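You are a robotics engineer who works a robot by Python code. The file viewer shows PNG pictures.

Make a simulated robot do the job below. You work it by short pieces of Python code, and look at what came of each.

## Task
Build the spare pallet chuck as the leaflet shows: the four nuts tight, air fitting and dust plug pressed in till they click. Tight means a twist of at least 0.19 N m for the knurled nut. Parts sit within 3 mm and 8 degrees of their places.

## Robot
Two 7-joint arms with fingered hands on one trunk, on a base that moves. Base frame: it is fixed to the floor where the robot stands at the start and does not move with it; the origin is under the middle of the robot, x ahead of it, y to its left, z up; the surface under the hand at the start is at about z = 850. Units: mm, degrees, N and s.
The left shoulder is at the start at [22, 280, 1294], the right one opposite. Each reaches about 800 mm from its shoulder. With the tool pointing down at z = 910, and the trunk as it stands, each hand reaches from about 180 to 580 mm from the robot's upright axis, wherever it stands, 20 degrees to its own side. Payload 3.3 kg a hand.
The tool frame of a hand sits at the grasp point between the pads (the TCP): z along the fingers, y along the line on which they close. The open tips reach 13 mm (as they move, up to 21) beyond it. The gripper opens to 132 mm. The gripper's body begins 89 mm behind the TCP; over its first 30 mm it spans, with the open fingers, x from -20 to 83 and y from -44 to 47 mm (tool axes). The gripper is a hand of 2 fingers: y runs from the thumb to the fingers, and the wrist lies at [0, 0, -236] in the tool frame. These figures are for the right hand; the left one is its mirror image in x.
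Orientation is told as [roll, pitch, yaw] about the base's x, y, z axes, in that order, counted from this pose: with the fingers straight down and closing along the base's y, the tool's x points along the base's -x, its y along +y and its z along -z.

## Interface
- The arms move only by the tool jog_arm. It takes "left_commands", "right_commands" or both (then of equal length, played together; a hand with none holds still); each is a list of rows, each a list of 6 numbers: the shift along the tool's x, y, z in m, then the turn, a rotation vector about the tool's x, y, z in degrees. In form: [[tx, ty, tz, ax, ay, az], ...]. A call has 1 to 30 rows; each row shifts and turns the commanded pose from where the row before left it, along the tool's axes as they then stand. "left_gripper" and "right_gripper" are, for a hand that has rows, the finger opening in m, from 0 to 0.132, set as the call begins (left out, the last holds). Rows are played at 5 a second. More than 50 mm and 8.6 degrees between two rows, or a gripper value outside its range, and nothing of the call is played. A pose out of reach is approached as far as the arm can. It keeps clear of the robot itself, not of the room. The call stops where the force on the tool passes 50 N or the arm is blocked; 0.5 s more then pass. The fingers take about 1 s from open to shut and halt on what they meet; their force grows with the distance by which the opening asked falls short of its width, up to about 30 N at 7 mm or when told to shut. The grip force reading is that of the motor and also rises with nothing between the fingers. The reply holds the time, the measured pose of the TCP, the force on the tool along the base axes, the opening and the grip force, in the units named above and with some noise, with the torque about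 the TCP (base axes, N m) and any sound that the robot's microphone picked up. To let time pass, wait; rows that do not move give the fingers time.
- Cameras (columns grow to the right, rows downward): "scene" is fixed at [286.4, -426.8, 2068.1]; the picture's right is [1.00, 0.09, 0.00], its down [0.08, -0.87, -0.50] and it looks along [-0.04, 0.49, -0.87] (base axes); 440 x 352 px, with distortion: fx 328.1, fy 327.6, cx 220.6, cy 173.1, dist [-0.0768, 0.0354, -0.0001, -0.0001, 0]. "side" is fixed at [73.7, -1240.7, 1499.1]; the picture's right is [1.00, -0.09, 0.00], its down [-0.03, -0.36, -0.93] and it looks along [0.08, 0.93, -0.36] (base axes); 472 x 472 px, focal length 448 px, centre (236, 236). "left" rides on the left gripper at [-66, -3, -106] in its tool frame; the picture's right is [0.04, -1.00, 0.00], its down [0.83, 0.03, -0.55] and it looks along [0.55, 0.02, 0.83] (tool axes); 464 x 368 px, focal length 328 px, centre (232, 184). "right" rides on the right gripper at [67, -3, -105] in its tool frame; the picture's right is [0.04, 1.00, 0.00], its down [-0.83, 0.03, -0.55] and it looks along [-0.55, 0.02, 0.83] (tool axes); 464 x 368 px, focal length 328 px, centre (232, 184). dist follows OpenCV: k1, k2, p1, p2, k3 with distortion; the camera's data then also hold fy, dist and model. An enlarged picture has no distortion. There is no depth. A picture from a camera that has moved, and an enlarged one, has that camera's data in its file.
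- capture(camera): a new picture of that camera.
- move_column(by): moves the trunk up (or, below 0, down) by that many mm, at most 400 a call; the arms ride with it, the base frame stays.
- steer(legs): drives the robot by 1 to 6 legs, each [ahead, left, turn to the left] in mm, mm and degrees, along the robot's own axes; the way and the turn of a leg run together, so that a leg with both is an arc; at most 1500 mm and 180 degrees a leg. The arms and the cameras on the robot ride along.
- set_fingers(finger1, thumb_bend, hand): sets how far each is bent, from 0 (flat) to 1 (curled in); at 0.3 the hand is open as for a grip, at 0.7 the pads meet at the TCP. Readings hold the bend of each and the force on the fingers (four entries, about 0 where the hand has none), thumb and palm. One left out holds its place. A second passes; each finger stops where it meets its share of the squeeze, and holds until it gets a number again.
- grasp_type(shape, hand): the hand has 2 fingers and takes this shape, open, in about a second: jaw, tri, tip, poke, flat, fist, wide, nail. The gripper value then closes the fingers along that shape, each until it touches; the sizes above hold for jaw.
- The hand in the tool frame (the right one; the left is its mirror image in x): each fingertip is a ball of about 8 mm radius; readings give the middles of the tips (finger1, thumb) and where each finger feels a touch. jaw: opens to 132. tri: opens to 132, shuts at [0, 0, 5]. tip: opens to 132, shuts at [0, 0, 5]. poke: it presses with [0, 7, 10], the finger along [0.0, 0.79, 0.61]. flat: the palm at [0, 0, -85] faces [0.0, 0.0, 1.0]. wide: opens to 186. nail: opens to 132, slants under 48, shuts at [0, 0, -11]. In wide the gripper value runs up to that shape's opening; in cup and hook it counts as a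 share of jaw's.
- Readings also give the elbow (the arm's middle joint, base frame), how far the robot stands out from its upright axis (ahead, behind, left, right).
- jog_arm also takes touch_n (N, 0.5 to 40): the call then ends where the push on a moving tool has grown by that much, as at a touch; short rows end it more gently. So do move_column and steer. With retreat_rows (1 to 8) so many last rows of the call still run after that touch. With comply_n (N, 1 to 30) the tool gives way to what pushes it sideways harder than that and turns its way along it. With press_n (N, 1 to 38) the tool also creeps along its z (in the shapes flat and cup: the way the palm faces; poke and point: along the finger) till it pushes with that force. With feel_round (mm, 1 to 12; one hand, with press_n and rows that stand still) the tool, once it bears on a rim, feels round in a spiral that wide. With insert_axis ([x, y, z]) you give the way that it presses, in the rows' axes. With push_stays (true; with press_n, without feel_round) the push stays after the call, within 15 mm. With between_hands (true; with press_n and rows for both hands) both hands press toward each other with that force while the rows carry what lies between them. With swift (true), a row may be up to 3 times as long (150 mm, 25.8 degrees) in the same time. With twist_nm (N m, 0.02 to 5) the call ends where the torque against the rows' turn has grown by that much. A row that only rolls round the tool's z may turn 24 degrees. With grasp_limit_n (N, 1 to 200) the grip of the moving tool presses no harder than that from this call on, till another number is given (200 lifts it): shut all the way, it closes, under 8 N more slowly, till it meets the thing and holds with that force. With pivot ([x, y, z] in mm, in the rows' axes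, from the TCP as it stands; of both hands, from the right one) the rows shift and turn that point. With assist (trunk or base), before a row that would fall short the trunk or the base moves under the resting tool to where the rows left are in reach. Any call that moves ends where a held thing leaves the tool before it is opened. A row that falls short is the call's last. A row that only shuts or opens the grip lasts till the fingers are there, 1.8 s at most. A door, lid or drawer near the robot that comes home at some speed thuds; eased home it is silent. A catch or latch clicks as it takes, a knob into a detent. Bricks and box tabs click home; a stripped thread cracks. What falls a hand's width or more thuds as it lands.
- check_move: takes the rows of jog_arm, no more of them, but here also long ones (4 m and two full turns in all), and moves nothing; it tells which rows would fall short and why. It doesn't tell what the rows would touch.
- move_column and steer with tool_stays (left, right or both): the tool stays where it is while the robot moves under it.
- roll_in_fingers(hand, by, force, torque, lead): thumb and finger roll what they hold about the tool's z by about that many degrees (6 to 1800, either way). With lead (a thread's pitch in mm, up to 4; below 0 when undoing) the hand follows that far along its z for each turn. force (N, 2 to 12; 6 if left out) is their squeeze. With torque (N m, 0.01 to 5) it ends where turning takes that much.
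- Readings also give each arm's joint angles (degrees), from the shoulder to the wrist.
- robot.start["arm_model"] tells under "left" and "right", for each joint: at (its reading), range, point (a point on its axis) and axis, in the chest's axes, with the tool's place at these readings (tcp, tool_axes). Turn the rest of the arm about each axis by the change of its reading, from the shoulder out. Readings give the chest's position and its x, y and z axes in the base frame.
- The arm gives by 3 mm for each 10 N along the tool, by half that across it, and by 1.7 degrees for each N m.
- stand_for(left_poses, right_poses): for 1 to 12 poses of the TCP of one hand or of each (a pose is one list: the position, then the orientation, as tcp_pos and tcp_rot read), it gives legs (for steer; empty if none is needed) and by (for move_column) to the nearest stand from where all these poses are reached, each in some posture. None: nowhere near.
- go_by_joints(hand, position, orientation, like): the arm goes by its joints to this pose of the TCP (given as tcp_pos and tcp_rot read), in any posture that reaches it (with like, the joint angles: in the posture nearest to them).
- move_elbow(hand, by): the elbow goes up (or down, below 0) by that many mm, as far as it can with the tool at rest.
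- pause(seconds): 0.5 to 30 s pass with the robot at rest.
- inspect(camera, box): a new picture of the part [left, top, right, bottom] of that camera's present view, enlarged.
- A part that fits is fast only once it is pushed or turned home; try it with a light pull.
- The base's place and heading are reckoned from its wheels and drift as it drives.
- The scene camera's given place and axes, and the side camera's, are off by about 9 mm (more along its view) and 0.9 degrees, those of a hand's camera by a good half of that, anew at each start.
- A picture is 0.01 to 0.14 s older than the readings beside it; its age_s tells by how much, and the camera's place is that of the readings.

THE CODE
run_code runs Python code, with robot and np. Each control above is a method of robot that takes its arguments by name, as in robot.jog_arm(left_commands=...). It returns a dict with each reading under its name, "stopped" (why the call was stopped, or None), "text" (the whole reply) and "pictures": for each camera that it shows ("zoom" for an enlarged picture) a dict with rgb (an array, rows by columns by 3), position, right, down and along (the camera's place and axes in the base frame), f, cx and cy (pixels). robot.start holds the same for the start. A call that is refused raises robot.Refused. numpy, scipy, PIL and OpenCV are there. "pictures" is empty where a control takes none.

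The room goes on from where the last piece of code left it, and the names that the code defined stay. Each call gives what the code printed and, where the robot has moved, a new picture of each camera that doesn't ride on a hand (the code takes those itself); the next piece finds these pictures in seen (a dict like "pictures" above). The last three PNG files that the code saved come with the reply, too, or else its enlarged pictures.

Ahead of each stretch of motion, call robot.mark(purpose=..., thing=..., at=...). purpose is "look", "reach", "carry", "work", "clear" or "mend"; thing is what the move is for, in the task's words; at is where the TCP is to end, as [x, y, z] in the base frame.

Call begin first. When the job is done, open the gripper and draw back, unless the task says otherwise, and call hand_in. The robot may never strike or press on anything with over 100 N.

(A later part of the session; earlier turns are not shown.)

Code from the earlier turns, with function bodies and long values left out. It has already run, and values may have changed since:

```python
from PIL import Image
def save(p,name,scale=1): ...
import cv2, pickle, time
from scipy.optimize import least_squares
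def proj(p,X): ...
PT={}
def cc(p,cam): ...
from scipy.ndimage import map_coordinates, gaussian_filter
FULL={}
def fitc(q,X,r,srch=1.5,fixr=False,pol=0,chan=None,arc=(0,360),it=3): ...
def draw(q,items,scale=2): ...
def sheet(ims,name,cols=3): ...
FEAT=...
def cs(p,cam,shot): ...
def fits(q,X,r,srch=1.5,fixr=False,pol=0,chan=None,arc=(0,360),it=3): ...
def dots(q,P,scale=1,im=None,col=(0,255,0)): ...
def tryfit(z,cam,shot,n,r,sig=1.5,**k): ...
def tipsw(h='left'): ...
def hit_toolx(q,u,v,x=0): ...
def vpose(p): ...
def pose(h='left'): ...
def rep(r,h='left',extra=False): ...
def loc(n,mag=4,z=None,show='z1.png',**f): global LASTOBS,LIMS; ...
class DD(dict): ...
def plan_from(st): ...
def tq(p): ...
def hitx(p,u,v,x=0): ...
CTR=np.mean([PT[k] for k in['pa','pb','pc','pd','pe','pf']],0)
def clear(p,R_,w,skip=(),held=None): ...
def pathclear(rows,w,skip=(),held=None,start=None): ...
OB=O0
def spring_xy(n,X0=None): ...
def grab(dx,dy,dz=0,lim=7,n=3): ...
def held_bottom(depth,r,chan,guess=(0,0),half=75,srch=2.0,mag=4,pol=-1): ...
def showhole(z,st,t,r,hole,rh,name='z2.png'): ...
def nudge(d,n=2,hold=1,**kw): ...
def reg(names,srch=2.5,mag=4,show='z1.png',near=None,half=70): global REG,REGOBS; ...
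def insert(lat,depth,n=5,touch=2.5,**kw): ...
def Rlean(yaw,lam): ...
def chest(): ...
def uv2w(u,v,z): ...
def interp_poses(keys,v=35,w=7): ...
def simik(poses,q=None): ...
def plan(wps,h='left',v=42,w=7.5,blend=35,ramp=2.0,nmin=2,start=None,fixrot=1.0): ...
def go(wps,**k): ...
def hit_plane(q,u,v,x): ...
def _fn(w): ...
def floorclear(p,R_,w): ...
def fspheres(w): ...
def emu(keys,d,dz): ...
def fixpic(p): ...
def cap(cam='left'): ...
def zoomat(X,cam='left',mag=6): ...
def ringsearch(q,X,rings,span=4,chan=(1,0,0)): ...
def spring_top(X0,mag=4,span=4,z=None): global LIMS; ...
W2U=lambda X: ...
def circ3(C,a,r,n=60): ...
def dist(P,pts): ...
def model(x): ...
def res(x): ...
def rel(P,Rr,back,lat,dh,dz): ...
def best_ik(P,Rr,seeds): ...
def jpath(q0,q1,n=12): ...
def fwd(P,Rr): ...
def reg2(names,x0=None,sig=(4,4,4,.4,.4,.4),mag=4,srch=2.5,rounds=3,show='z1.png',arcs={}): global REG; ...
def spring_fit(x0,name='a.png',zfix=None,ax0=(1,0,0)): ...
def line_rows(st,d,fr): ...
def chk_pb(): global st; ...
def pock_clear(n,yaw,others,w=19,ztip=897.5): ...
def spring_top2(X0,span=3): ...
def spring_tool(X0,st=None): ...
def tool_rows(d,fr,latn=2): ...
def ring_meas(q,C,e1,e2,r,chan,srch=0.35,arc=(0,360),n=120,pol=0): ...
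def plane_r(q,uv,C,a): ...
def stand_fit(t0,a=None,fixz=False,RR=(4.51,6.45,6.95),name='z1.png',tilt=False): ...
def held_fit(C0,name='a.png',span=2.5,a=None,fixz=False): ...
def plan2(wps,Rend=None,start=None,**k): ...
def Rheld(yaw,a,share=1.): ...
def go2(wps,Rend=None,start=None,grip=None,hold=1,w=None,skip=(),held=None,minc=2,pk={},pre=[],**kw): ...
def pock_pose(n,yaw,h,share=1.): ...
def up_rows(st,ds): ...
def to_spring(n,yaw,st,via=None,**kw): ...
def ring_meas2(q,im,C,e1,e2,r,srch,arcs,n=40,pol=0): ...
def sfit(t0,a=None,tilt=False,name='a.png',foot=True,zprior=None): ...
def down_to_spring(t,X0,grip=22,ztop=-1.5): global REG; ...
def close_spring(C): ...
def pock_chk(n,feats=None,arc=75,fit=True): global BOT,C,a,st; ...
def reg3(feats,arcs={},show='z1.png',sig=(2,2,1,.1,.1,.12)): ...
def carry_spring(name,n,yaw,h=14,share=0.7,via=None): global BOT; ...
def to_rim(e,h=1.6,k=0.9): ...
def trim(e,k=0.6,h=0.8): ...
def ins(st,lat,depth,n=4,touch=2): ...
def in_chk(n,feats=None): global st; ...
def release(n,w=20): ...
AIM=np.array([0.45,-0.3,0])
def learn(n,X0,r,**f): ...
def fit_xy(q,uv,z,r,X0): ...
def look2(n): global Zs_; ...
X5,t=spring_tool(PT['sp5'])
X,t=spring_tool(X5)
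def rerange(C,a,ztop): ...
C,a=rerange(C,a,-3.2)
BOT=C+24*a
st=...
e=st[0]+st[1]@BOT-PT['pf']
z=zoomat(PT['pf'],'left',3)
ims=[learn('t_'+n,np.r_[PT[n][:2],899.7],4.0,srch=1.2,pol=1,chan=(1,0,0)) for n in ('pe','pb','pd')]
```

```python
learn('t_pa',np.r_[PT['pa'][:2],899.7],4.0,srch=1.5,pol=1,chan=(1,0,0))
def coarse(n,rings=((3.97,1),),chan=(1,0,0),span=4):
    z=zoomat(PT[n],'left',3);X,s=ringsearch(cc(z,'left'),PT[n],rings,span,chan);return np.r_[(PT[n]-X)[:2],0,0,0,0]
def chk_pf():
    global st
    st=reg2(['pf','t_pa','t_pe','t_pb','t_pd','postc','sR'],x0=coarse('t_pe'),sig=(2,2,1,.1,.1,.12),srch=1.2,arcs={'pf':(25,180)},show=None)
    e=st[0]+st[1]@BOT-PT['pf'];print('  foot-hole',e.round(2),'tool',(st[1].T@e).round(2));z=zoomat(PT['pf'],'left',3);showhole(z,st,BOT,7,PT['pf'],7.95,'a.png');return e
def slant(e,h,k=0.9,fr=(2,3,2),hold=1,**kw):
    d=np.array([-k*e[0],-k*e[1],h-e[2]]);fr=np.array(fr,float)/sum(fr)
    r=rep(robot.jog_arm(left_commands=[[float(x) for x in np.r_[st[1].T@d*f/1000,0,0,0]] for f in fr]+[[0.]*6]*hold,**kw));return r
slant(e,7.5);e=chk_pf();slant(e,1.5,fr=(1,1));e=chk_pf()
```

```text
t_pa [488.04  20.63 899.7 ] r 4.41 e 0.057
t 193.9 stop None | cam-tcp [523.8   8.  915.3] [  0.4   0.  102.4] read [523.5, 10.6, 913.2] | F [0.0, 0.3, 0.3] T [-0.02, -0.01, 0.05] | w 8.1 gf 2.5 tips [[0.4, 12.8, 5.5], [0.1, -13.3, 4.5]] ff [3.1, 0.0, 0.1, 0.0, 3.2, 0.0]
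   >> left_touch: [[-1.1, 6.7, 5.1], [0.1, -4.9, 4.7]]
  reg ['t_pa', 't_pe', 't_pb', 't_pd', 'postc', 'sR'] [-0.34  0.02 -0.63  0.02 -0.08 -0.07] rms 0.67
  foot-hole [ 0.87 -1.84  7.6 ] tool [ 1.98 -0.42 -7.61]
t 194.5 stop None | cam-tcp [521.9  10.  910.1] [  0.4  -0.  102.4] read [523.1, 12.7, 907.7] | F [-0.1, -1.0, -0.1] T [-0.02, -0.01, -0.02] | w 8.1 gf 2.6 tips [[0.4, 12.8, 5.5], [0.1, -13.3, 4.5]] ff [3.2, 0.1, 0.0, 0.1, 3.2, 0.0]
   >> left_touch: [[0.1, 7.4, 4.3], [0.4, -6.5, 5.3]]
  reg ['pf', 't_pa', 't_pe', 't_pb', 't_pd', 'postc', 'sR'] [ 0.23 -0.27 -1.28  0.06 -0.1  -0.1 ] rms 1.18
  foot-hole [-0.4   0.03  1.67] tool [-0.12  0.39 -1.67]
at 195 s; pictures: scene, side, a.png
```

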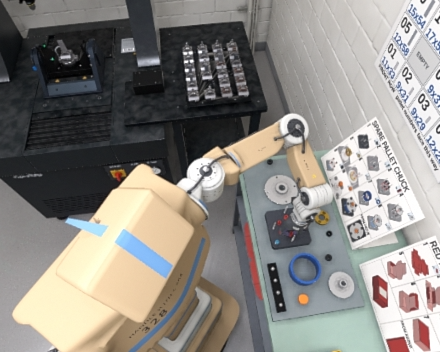

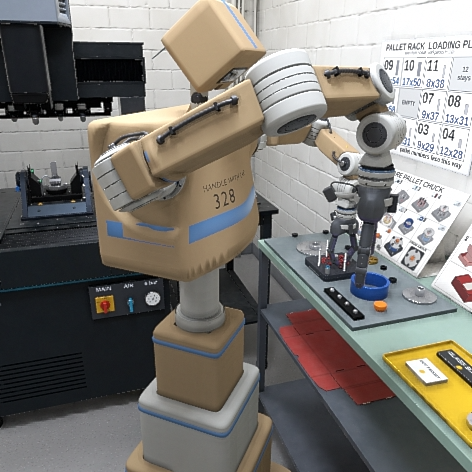

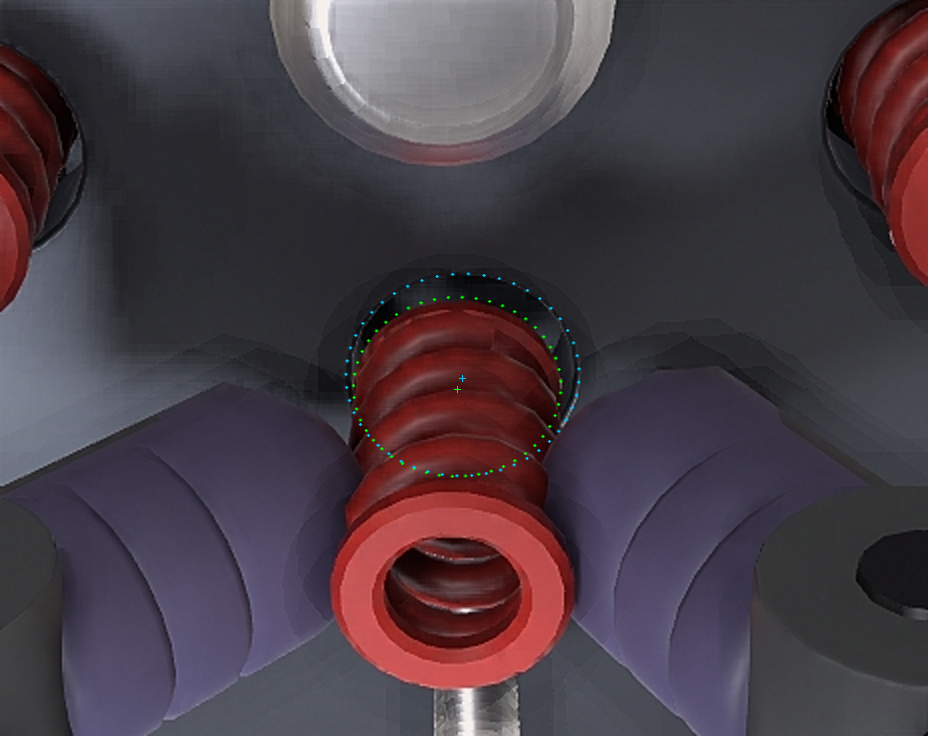

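```python
def top_dir():
    p,R_=pose();z=zoomat(p+R_@C,'left',5);X,r_,e_=fitc(tq(z),C+[0,0,0.5],3.97,srch=0.9,pol=1,chan=(1,0,0),it=4);return X-[0,0,0.5],r_
T0=top_dir();slant(e,-1.8,k=0.6,fr=(1,1,1),hold=0,touch_n=2);e=chk_pf();T1=top_dir();print(T0,T1)
if np.linalg.norm(T1[0]-T0[0])<0.45:
    slant(e,-5.2,k=0.6,fr=(1,1),hold=0,touch_n=2);e=chk_pf();print(top_dir())
look2('pf')
```

```text
t 195.5 stop None | cam-tcp [522.3  11.3 905.7] [  0.4  -0.  102.2] read [523.5, 13.0, 904.5] | F [-0.1, 0.1, -0.5] T [0.02, 0.01, 0.01] | w 8.1 gf 2.5 tips [[0.4, 12.8, 5.5], [0.1, -13.3, 4.5]] ff [3.2, 0.1, 0.0, 0.0, 3.2, 0.0]
   >> left_touch: [[0.0, 6.8, 5.2], [0.0, -5.4, 5.8]]
  reg ['t_pe', 't_pb', 't_pd', 'postc', 'sR'] [ 0.37 -1.69 -0.04  0.02 -0.07 -0.01] rms 0.39
  foot-hole [ 0.13 -0.18 -1.44] tool [ 0.2  -0.09  1.44]
(array([ 0.26875515,  0.15475314, -3.2       ]), np.float64(3.9932856017153235)) (array([ 0.27031717,  0.15457782, -3.2       ]), np.float64(3.9928473934148423))
t 196.4 stop None | cam-tcp [523.5  11.  903.4] [  0.3  -0.1 102.4] read [524.3, 11.8, 901.1] | F [0.0, 0.2, 0.2] T [-0.04, 0.03, 0.03] | w 8.1 gf 2.8 tips [[0.4, 12.8, 5.5], [0.1, -13.3, 4.5]] ff [3.1, 0.0, 0.1, 0.0, 3.1, 0.0]
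   >> left_touch: [[-0.1, 6.7, 5.1], [0.5, -6.2, 5.3]]
  reg ['pf', 't_pe', 't_pb', 't_pd', 'postc', 'sR'] [-0.54 -1.47 -1.25  0.04 -0.05 -0.13] rms 0.53
  foot-hole [ 0.32 -0.19 -4.93] tool [ 0.26 -0.29  4.93]
(array([ 0.2700026 ,  0.15497862, -3.2       ]), np.float64(3.992533772373821))
at 196 s; pictures: scene, side, a.png, z1.png
```

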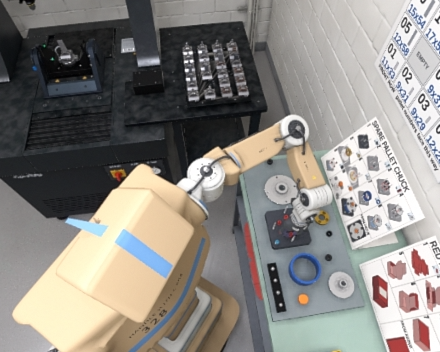

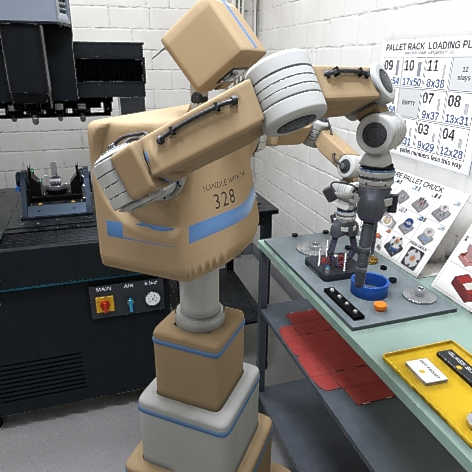

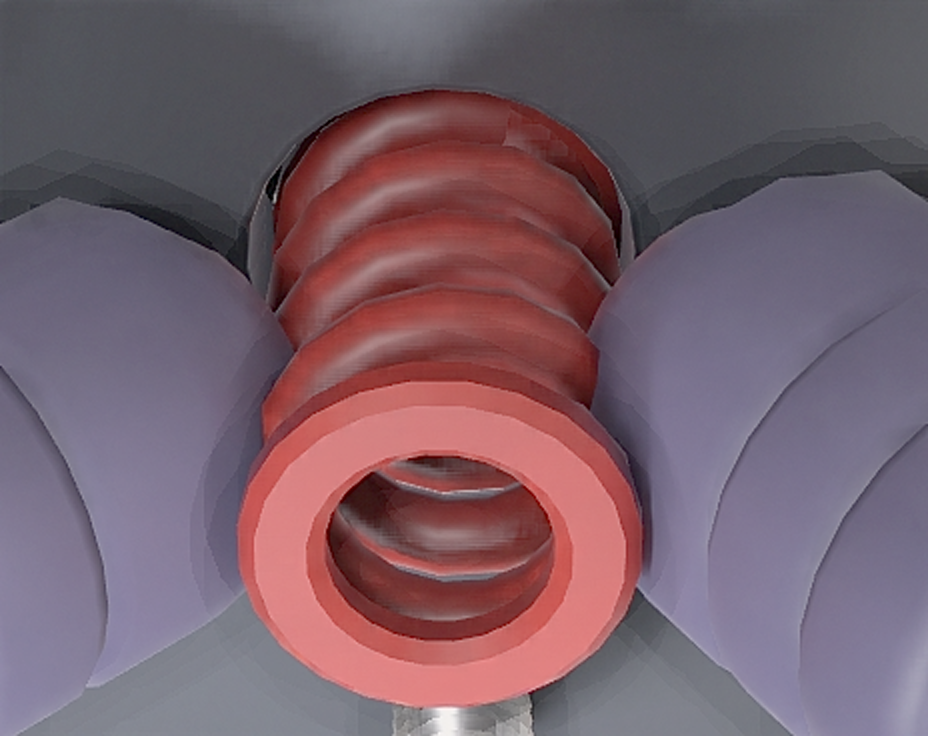

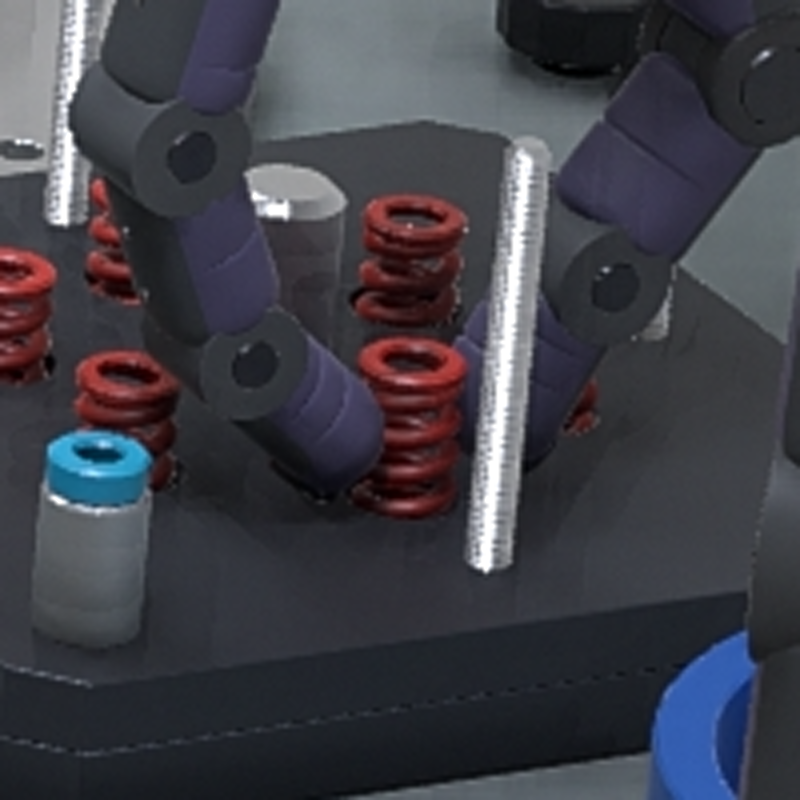

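```python
robot.mark(purpose='clear',thing='spring',at=[float(st[0][0]),float(st[0][1]),930.])
r=rep(robot.jog_arm(left_commands=[[0.]*6]*3+up_rows(st,[4,10,16]),left_gripper=0.020))
assert r['stopped'] is None
OB['in_pf']=(PT['pf'][:2].copy(),7.4,900.3);save(FULL['left'],'z2.png',2)
p,R_=pose();Rg=Rlean(122,0);E=np.r_[PT['pis'][:2],912]-Rg@AIM
robot.mark(purpose='reach',thing='piston',at=[float(E[0]),float(E[1]),887.])
r=go2([(np.r_[p[:2],972],102.5),(np.r_[E[:2]+[-15,12],960],120),(E,122)],grip=46,grasp_limit_n=20,skip=('pis',),pk=dict(blend=22,v=40,ramp=1.2))
save(FULL['left'],'a.png',2);save(zoomat(PT['pis']-[0,0,10],'left',2.5),'z1.png',2)
```

```text
t 198.7 stop None | cam-tcp [522.7  10.5 931.8] [  0.2   0.1 102.3] read [522.6, 11.1, 931.2] | F [0.0, 0.1, 0.5] T [-0.02, 0.05, -0.02] | w 19.7 gf 0.1 tips [[0.1, 18.3, 5.3], [-0.3, -18.7, 4.6]] ff [0.0, 0.0, 0.1, 0.0, 0.0, 0.1]
t 201.3 stop None | cam-tcp [ 705.8 -158.5  910.4] [  0.   -0.1 122.1] read [706.3, -157.0, 907.3] | F [1.0, 0.7, 0.0] T [-0.03, 0.01, 0.01] | w 45.6 gf 0.0 tips [[-0.1, 30.9, 5.1], [0.0, -31.5, 4.4]] ff [0.0, 0.1, 0.0, 0.1, 0.0, 0.0]
   rows 10 clear (13.7, 'sR', 2) err [ 0.8 -1.4 -1.6] q [83.0, 11.6, -140.1, 21.0, -57.4, 42.6, -5.0]
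at 201 s; pictures: scene, side, z2.png, a.png, z1.png
```

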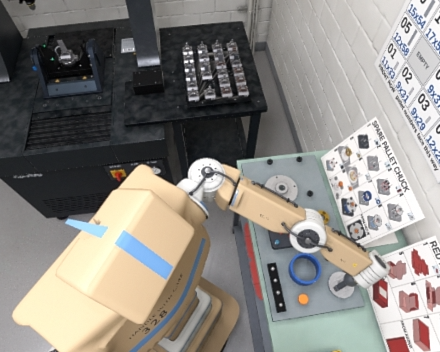

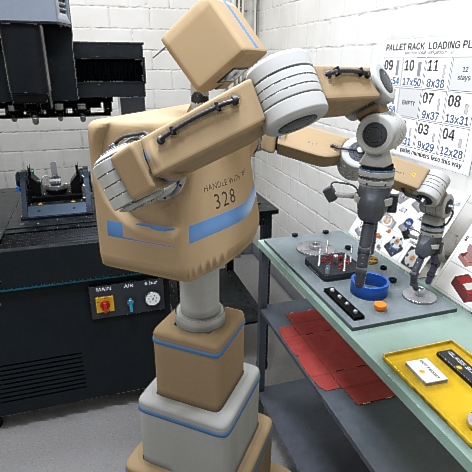

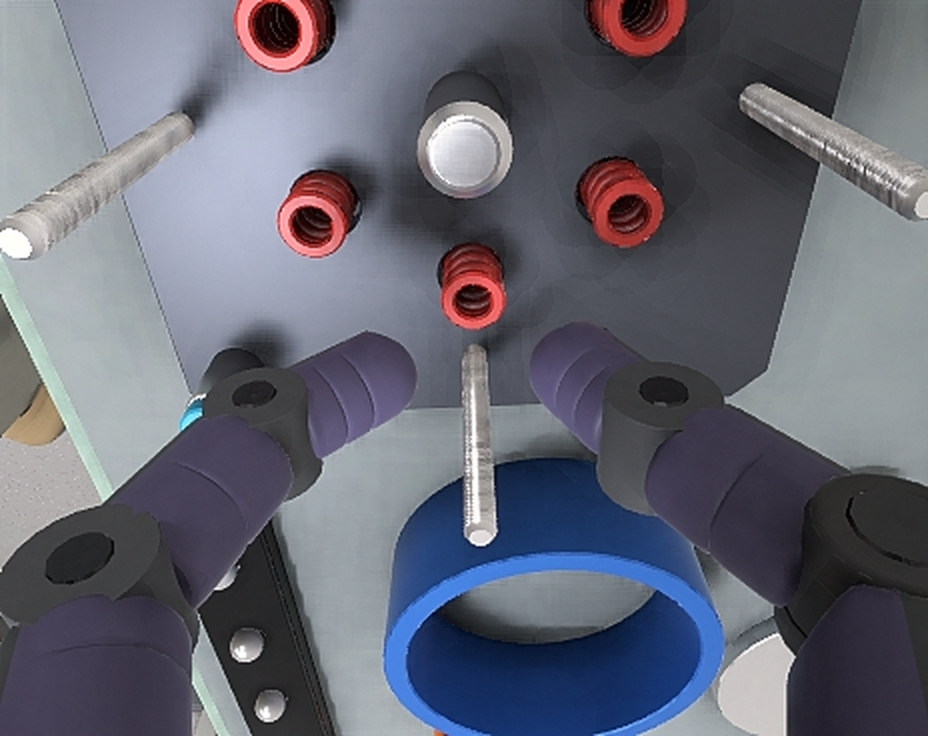

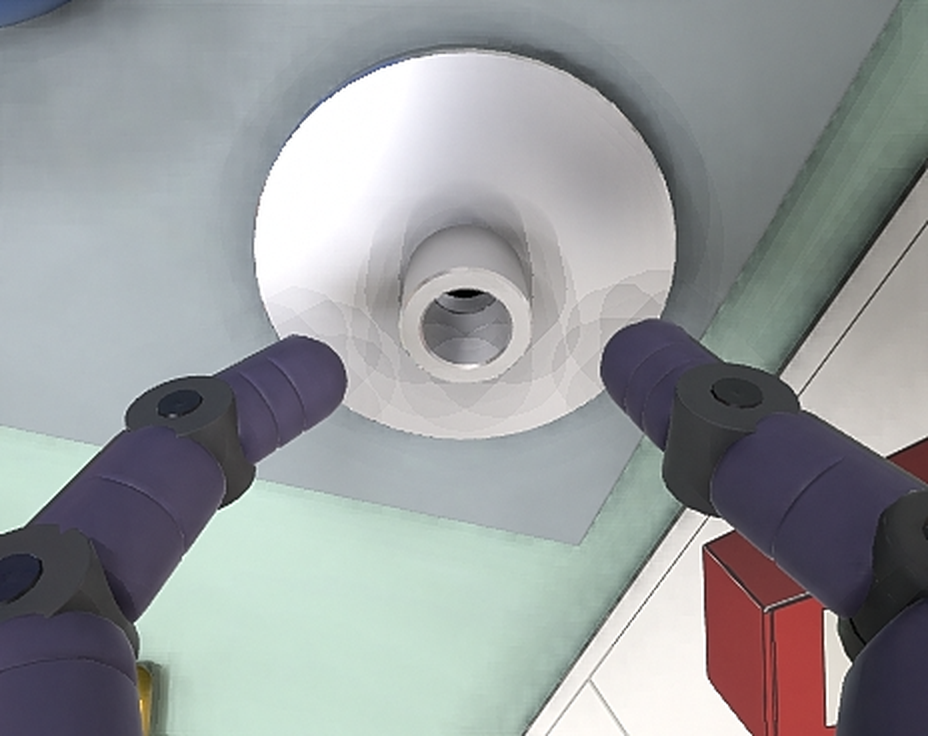

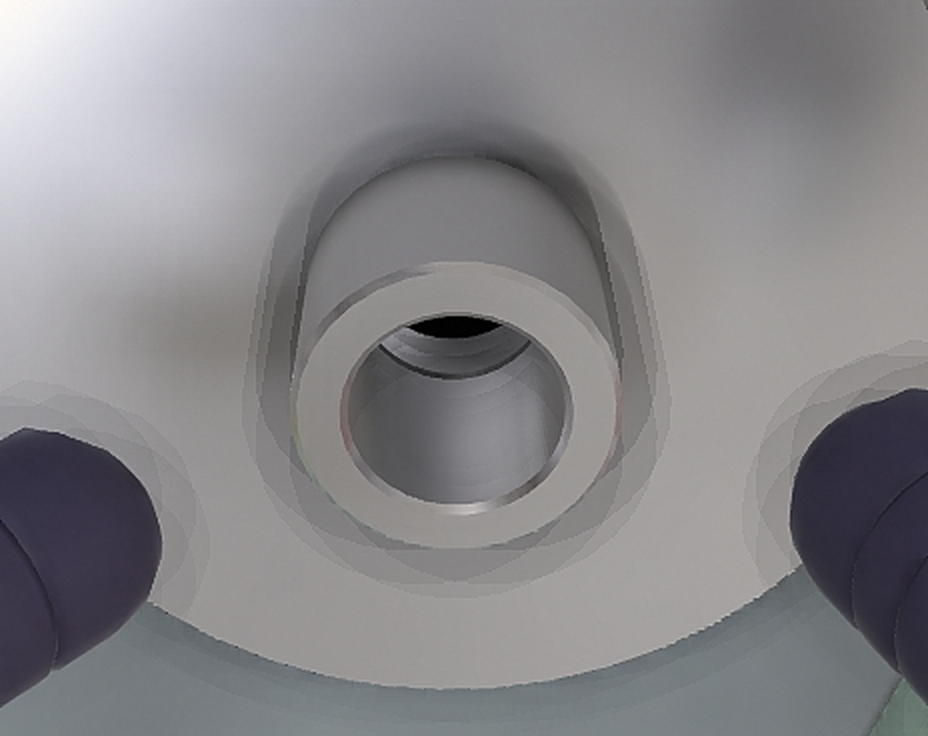

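```python
p,R_=pose();q=cc(FULL['left'],'left')
Xd,rd,ed=fitc(q,np.r_[PT['pis'][:2],872.2],46,srch=3,pol=-1,it=5);print('disc',Xd.round(2),rd,ed,(R_.T@(Xd-p)).round(2))
z=zoomat(PT['pis'],'left',4);qz=cc(z,'left')
Xh,rh,eh=fitc(qz,np.r_[Xd[:2],894.5],9.3,srch=1.2,it=5);print('bore',Xh.round(2),rh,eh,(R_.T@(Xh-p)).round(2))
Xo,ro,eo=fitc(qz,np.r_[Xd[:2],894.0],13,srch=0.8,it=5,pol=-1);print('hub',Xo.round(2),ro,eo,(R_.T@(Xo-p)).round(2))
Image.fromarray(draw(qz,[(Xh,rh),(Xo,ro),(np.r_[Xd[:2],872.2],ro)],2)).save('a.png')
print(robot.check_move(left_commands=[[0,0,0.0235,0,0,0]])['text'][:250]);print(simik([(p-[0,0,23.5],R_)]))
```

```text
disc [ 704.1  -156.56  872.2 ] 45.987465737430604 0.12887359964243678 [-2.45  0.4  38.25]
bore [ 703.77 -156.19  894.5 ] 8.633269040385656 0.10998018172144014 [-2.99  0.49 15.95]
hub [ 703.84 -156.56  894.  ] 12.917468426515962 0.06190875735848851 [-2.64  0.63 16.45]
every row is in reach
left fingertips at the last pose, as now bent (base frame): [[679.0, -172.0, 881.0], [732.0, -139.0, 881.0]]
(array([  80.,   10., -147.,   20.,  -44.,   50.,    8.]), np.float64(31.3), (0, 3), array([ 483., -111., 1241.]), array([ 704., -166., 1124.]))
at 201 s; pictures: scene, side, a.png
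```

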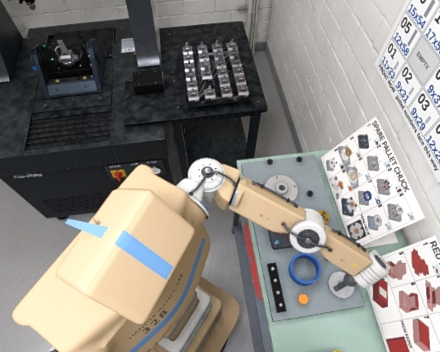

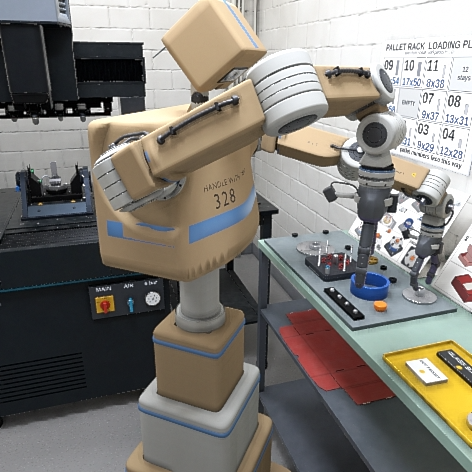

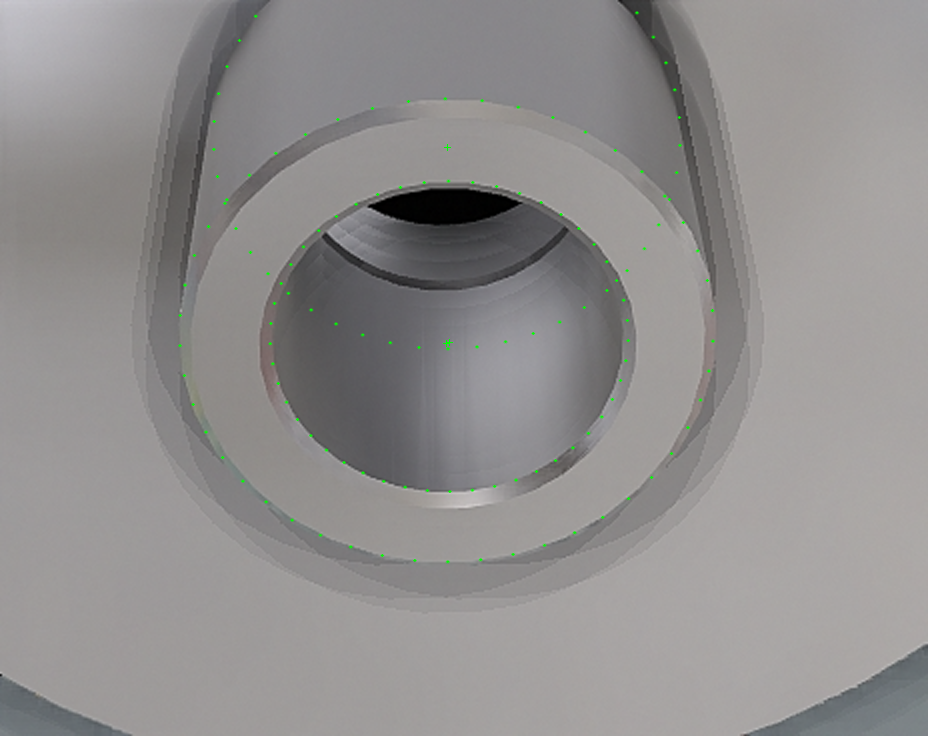

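```python
def pis_meas(X0,zd=872.2):
    p,R_=pose();q=cc(FULL['left'],'left')
    Xd,rd,ed=fitc(q,np.r_[X0[:2],zd],46,srch=3,pol=-1,it=5)
    z=zoomat(np.r_[Xd[:2],zd+22],'left',4);qz=cc(z,'left');Xo,ro,eo=fitc(qz,np.r_[Xd[:2],zd+21.8],12.9,srch=0.8,it=5,pol=-1)
    print('  disc r %.2f e %.2f'%(rd,ed),(R_.T@(Xd-p)).round(2),'hub r %.2f e %.2f'%(ro,eo),(R_.T@(Xo-p)).round(2))
    Image.fromarray(draw(q,[(Xd,rd),(Xo,ro)],2)).save('a.png');return Xd,Xo
r=rep(robot.jog_arm(left_commands=tool_rows([-2.7,0.7,21],[2,5,6,5,3],3)+[[0.]*6]));print(r['left_joint angles'],r['chest position'])
Xd,Xo=pis_meas(Xd)
```

```text
t 202.7 stop None | cam-tcp [ 703.2 -155.5  890.4] [ -0.   -0.3 121.9] read [703.6, -154.8, 889.0] | F [-0.3, 0.3, 0.0] T [0.02, -0.01, -0.01] | w 45.6 gf 0.1 tips [[-0.1, 30.9, 5.1], [0.0, -31.5, 4.4]] ff [0.1, 0.1, 0.0, 0.0, 0.0, 0.0]
[80.3, 11.1, -142.5, 19.9, -53.0, 43.8, -1.7] [77.0, -254.4, 1316.8]
  disc r 46.19 e 0.14 [ 0.5  -0.9  18.18] hub r 13.02 e 0.05 [ 0.48 -0.67 -3.62]
at 203 s; pictures: scene, side, a.png
```

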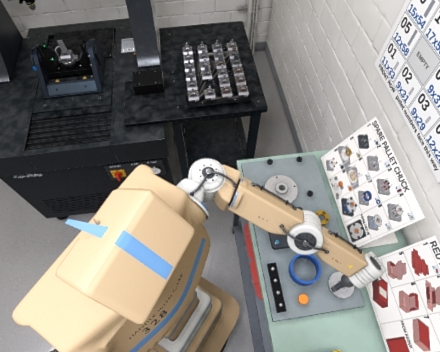

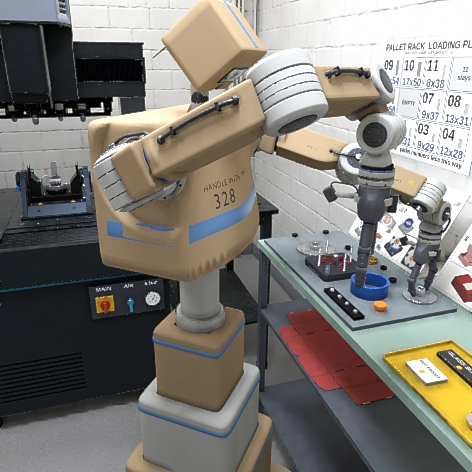

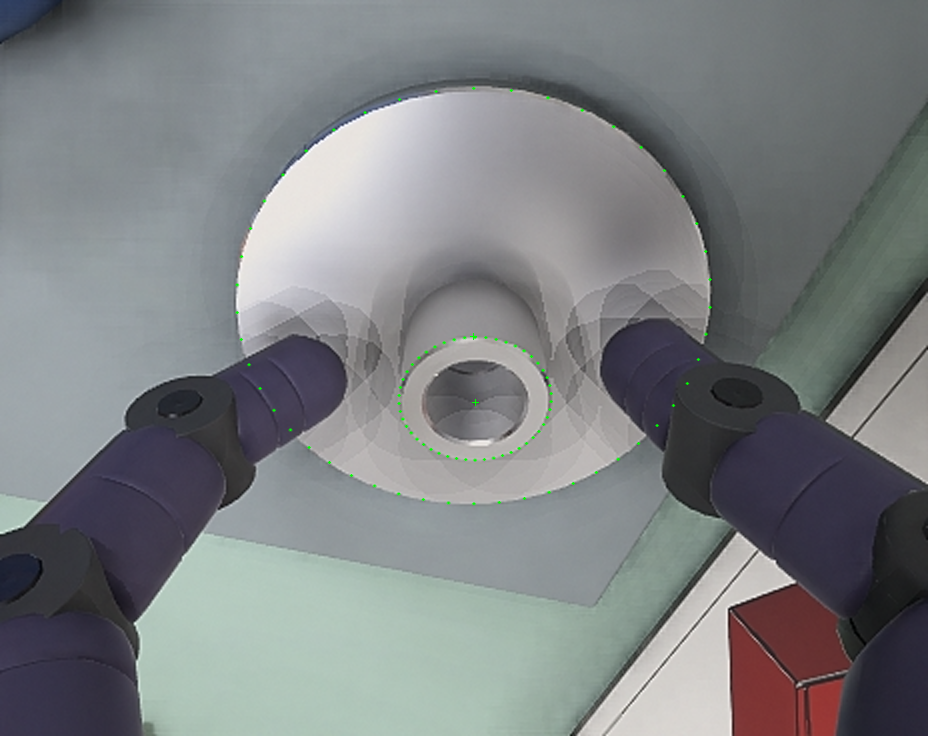

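```python
r=rep(robot.jog_arm(left_commands=[[0.]*6]*2,left_gripper=0,grasp_limit_n=16))
assert r['stopped'] is None and 19<r['left_gripper_width']<27
robot.mark(purpose='carry',thing='piston',at=[float(CTR[0]),float(CTR[1]),926.])
r=rep(robot.jog_arm(left_commands=[[0,0,-d/1000,0,0,0] for d in (2,6,12,14)]))
def disc_fit(C0,r,hub=None,a0=(0,0,1),pol=-1,chan=(1,1,1),arcs=[(0,360)],srch=2.5,pic=None,name='a.png',fixz=None):
    """held round part: circle r centred C0 (tool frame); hub=(height above, r) adds a second circle"""
    p,R_=pose();q=tq(pic or FULL['left']);im=gaussian_filter(np.asarray(q['rgb']).astype(float)@np.array(chan,float),0.8);C=np.array(C0,float);a=np.array(a0,float)
    if hub: z=zoomat(p+R_@(C-a*hub[0]),'left',4);qz=tq(z);imz=gaussian_filter(np.asarray(z['rgb']).astype(float)@np.array(hub[3] if len(hub)>3 else (1,1,1),float),0.8)
    for it in range(5):
        e1=np.cross([0,1,0],a);e1/=np.linalg.norm(e1);e2=np.cross(a,e1);s_=srch*(1,.7,.45,.35,.3)[it]
        U=ring_meas2(q,im,C,e1,e2,r,s_,arcs,n=120//len(arcs),pol=pol)
        V=ring_meas2(qz,imz,C-a*hub[0],e1,e2,hub[1],max(s_*0.45,0.4),[(0,357)],n=90,pol=hub[2]) if hub and it>0 else None
        ax=lambda x:np.r_[x[3:5],1]/np.linalg.norm(np.r_[x[3:5],1])
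        f=lambda x:np.r_[plane_r(q,U,x[:3],ax(x))-r,(plane_r(qz,V,x[:3]-hub[0]*ax(x),ax(x))-hub[1])*1.5 if V is not None else [],(x[3:5]-a0[:2])*(1 if V is not None else 8),0 if fixz is None else (x[2]-fixz)*0.5]
        s=least_squares(f,np.r_[C,a[:2]/a[2]],loss='cauchy',f_scale=0.15);C=s.x[:3];a=ax(s.x)
    I=cv2.resize(np.asarray(q['rgb']).astype('uint8'),None,fx=2,fy=2,interpolation=cv2.INTER_CUBIC)
    for P in [circ3z(C,a,r)]+([circ3z(C-a*hub[0],a,hub[1])] if hub else []):
        for u,v in proj(q,P)*2: cv2.circle(I,(int(u),int(v)),1,(0,255,0),-1)
    Image.fromarray(I).save(name);print('  disc in tool',C.round(2),'tilt',np.degrees(a[:2]).round(2),'med %.2f'%np.median(np.abs(s.fun)));return C,a
def circ3z(C,a,r,n=90):
    e1=np.cross([0,1,0],a);e1/=np.linalg.norm(e1);e2=np.cross(a,e1);t=np.linspace(0,2*np.pi,n,endpoint=False);return C+r*(np.cos(t)[:,None]*e1+np.sin(t)[:,None]*e2)
C,a=disc_fit([0.5,-0.6,18],46.05,hub=(21.8,12.95,-1),a0=np.array([0,0,1.]))
```

```text
t 204.2 stop None | cam-tcp [ 704.3 -157.4  890.7] [ -0.1  -0.2 122. ] read [705.4, -154.9, 887.3] | F [2.9, 0.1, 0.3] T [0.0, -0.04, -0.02] | w 20.6 gf 16.0 tips [[-0.5, 18.0, 5.5], [-0.6, -17.8, 5.3]] ff [13.5, 0.0, 0.0, 0.0, 15.5, 0.0]
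   >> left_mean force: [0.56, 0.44, -0.02]
   >> left_touch: [[0.5, 13.1, 5.7], [-0.4, -11.4, 5.1]]
t 205.7 stop None | cam-tcp [ 707.8 -156.6  925.6] [ -0.1  -0.2 122. ] read [707.9, -154.2, 922.8] | F [-0.5, -0.2, -4.2] T [0.02, 0.02, 0.0] | w 20.4 gf 16.3 tips [[-0.3, 19.0, 4.6], [-0.6, -17.8, 5.3]] ff [15.2, 0.0, 0.1, 0.0, 15.2, 0.0]
   >> left_touch: [[-0.2, 13.8, 5.2], [0.2, -10.6, 4.8]]
  disc in tool [ 0.37  0.52 18.2 ] tilt [ 0.29 -0.17] med 0.10
at 206 s; pictures: scene, side, a.png
```

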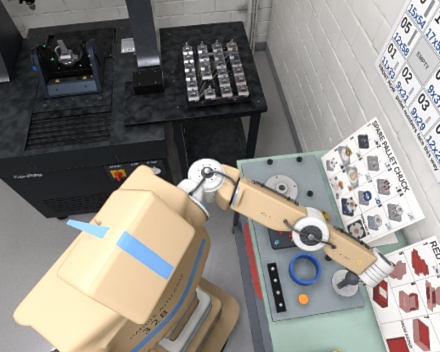

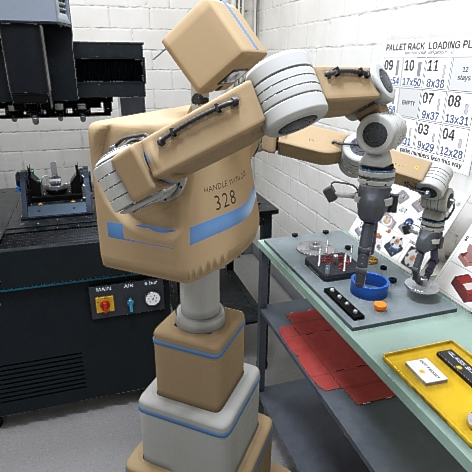

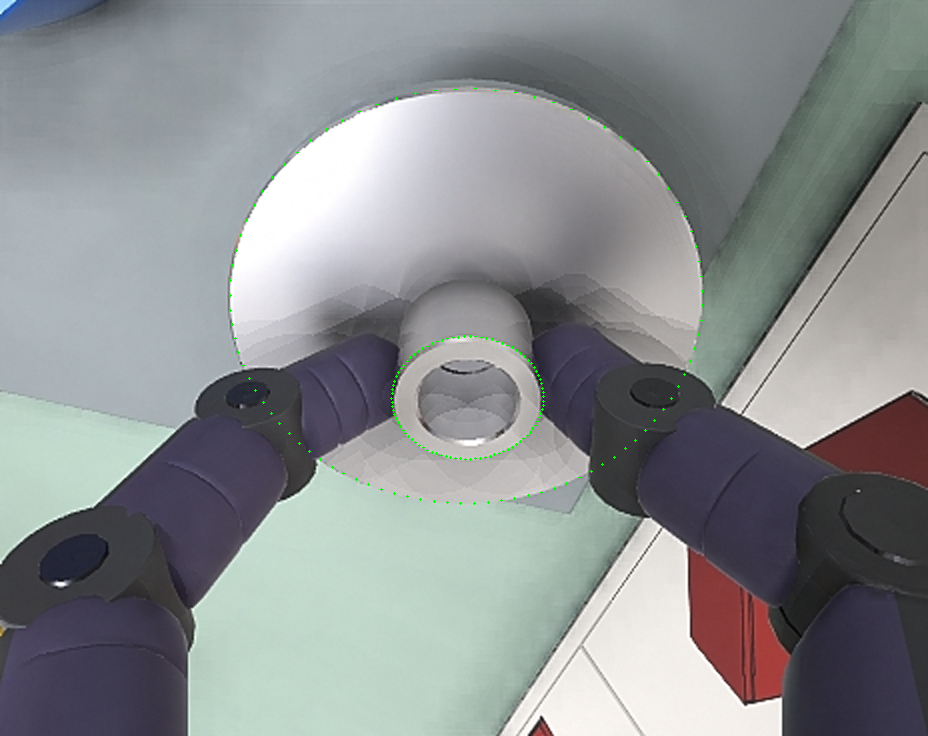

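```python
for k in ('pis','pisd'): OB.pop(k,None)
BOT=C+8*a;Rr=Rheld(122,a,1);E=np.r_[CTR[:2],926]-Rr@BOT;p,R_=pose()
r=go2([(np.r_[p[:2]+[-25,25],990],122),(np.r_[E[:2],1000],122),(E,122)],Rr,held=(46,26.5),skip=('post',),w=21,pk=dict(blend=22,v=36,ramp=1.8),minc=4)
C,a=disc_fit(C,46.05,hub=(21.8,12.95,-1),a0=a);BOT=C+8*a
STUDS=['sN','sL','sF','sR']
def reg_studs(extra=[],first=None,show='z1.png'):
    p,R_=pose();first=first or min(STUDS,key=lambda n:np.linalg.norm(PT[n]-FULL['left']['position']))
    z=zoomat(PT[first],'left',3);X,s=ringsearch(cc(z,'left'),PT[first],((1.8,0),),3.5,(1/3,1/3,1/3));x0=np.r_[(PT[first]-X)[:2],0,0,0,0];print('  coarse',first,x0[:2].round(1),round(s,2))
    return reg2(STUDS+extra,x0=x0,sig=(2,2,1,.1,.1,.12),srch=0.9,show=show)
st=reg_studs(['t_fit']);e=st[0]+st[1]@BOT-np.r_[CTR[:2],PT['post'][2]];print('bore-post',e.round(2),(st[1]@a).round(3))
```

```text
t 208.8 stop None | cam-tcp [510.8  46.3 948.9] [  0.4  -0.4 122. ] read [512.3, 47.0, 947.1] | F [1.4, -0.5, -4.8] T [0.02, 0.0, -0.03] | w 20.2 gf 15.6 tips [[-0.3, 19.0, 4.6], [-0.6, -17.8, 5.3]] ff [14.3, 0.0, 0.0, 0.0, 14.4, 0.0]
   >> left_touch: [[-0.2, 14.1, 4.9], [0.9, -11.7, 4.9]]
   rows 13 clear (8.5, 'sF', 10) err [-4.9  1.1 -3.3] q [103.6, 81.4, -121.4, 118.0, -73.2, -6.6, 4.3]
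  disc in tool [ 0.14  0.49 18.6 ] tilt [ 0.58 -0.03] med 0.08
  coarse sL [-0.1 -0.5] 0.56
  reg ['sN', 'sL', 'sR'] [ 0.06 -0.62 -0.71 -0.02 -0.02 -0.01] rms 0.34
bore-post [-4.99  0.56  5.89] [-0.004 -0.008 -1.   ]
at 209 s; pictures: scene, side, a.png, z1.png
```

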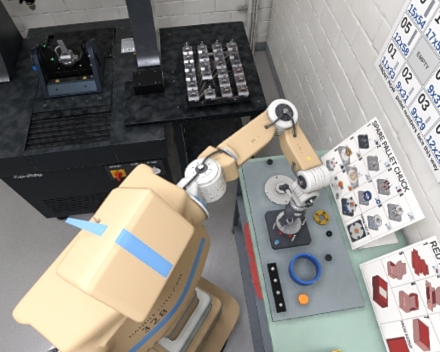

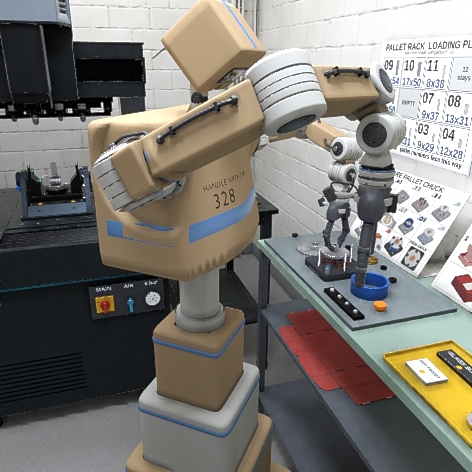

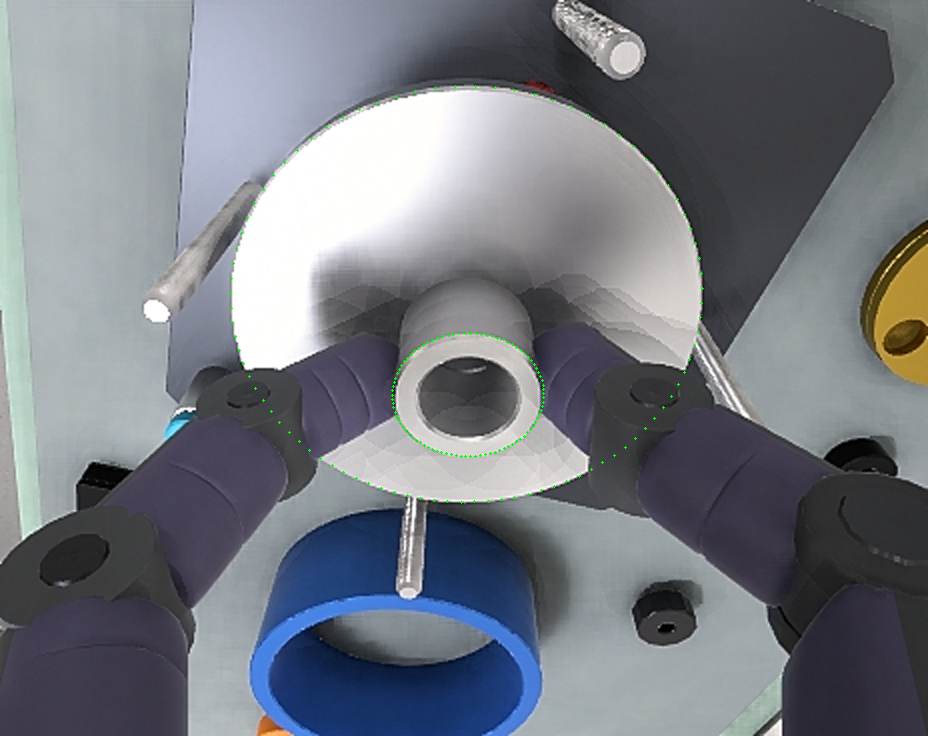

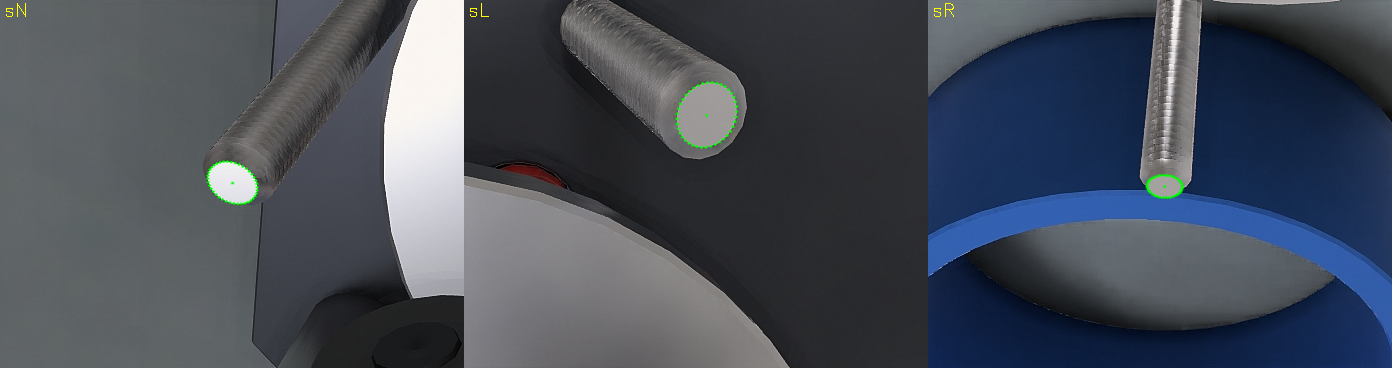

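```python
TOP=np.r_[CTR[:2],PT['post'][2]]
slant(e,1.5,k=0.85,fr=(2,2,1));st=reg_studs(show=None);e=st[0]+st[1]@BOT-TOP;print('bore-post',e.round(2))
```

```text
t 209.8 stop None | cam-tcp [515.3  45.4 947.8] [  0.3  -0.4 122. ] read [516.4, 45.8, 944.3] | F [-0.1, -0.8, -5.1] T [0.02, 0.02, 0.02] | w 20.2 gf 16.3 tips [[-0.3, 19.0, 4.6], [-0.6, -17.8, 5.3]] ff [14.3, 0.0, 0.0, 0.1, 14.4, 0.1]
   >> left_touch: [[0.3, 14.2, 4.8], [0.1, -11.8, 4.7]]
  coarse sL [ 0.3 -1.5] 0.52
  reg ['sN', 'sL', 'sR'] [ 0.5  -1.7  -1.21 -0.02 -0.02 -0.01] rms 0.51
bore-post [-0.01 -1.4   4.27]
at 210 s; pictures: scene, side, 1244_zoom.png, 1245_zoom.png, 1246_zoom.png
```

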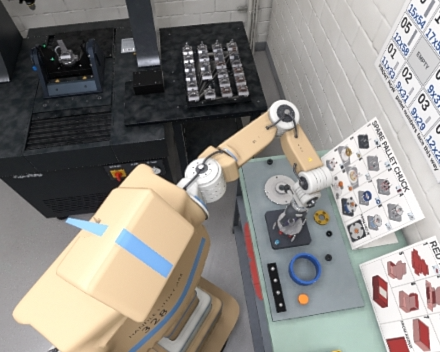

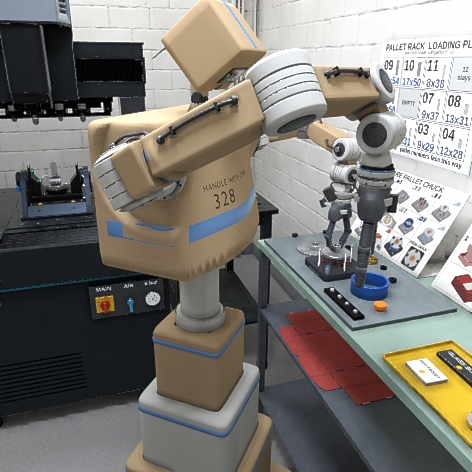

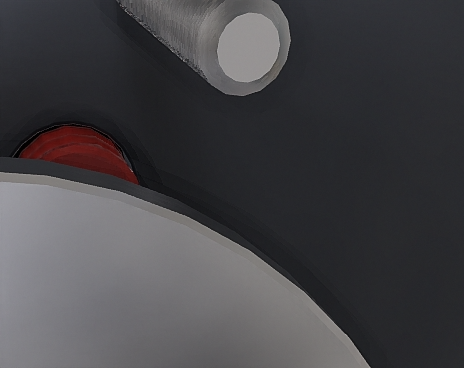

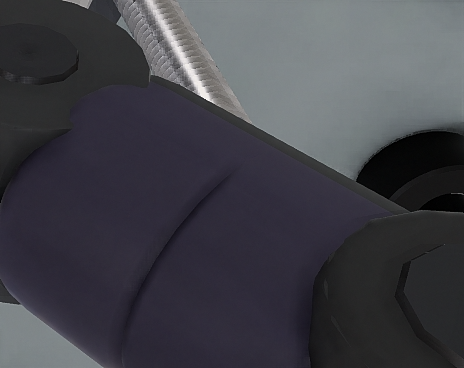

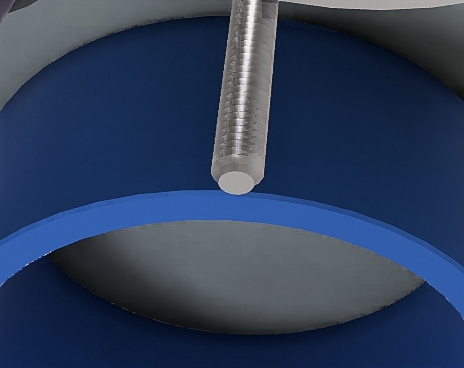

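```python
def lower(st,e,dzs,k=0.8,latn=2,**kw):
    rows=[[float(x) for x in np.r_[st[1].T@np.r_[-k*np.array(e[:2])/latn*(i<latn),-d]/1000,0,0,0]] for i,d in enumerate(dzs)]
    return rep(robot.jog_arm(left_commands=rows,**kw))
r=lower(st,e,[1.5,2,2,2,3,3,3,2,1,1,1,1],touch_n=3.5)
st=reg_studs(show=None);C,a=disc_fit(C,46.05,hub=(21.8,12.95,-1),a0=a);BOT=C+8*a;print('bottom',(st[0]+st[1]@BOT-np.r_[CTR[:2],900.2]).round(2),(st[1]@a).round(3))
cap('side');save(zoomat(np.r_[CTR[:2],905],'side',6),'z1.png',2)
```

```text
t 212.5 stop None | cam-tcp [514.3  46.9 926.6] [  0.4  -0.4 122.1] read [515.5, 48.5, 925.0] | F [1.6, 0.0, -1.6] T [-0.02, 0.0, 0.02] | w 20.0 gf 16.8 tips [[-0.3, 19.0, 4.6], [-0.6, -17.8, 5.3]] ff [14.2, 0.2, 0.0, 0.0, 15.2, 0.0]
   >> left_touch: [[-0.2, 14.3, 4.8], [0.1, -12.9, 5.1]]
  coarse sL [ 0.9 -1. ] 0.53
  reg ['sN', 'sL', 'sR'] [ 0.81 -1.16 -0.77 -0.06 -0.09 -0.08] rms 0.60
  disc in tool [ 0.14  0.37 18.25] tilt [ 0.28 -0.38] med 0.07
bottom [-0.51  0.65 -0.56] [ 0.     0.001 -1.   ]
at 212 s; pictures: scene, side, a.png, z1.png
```

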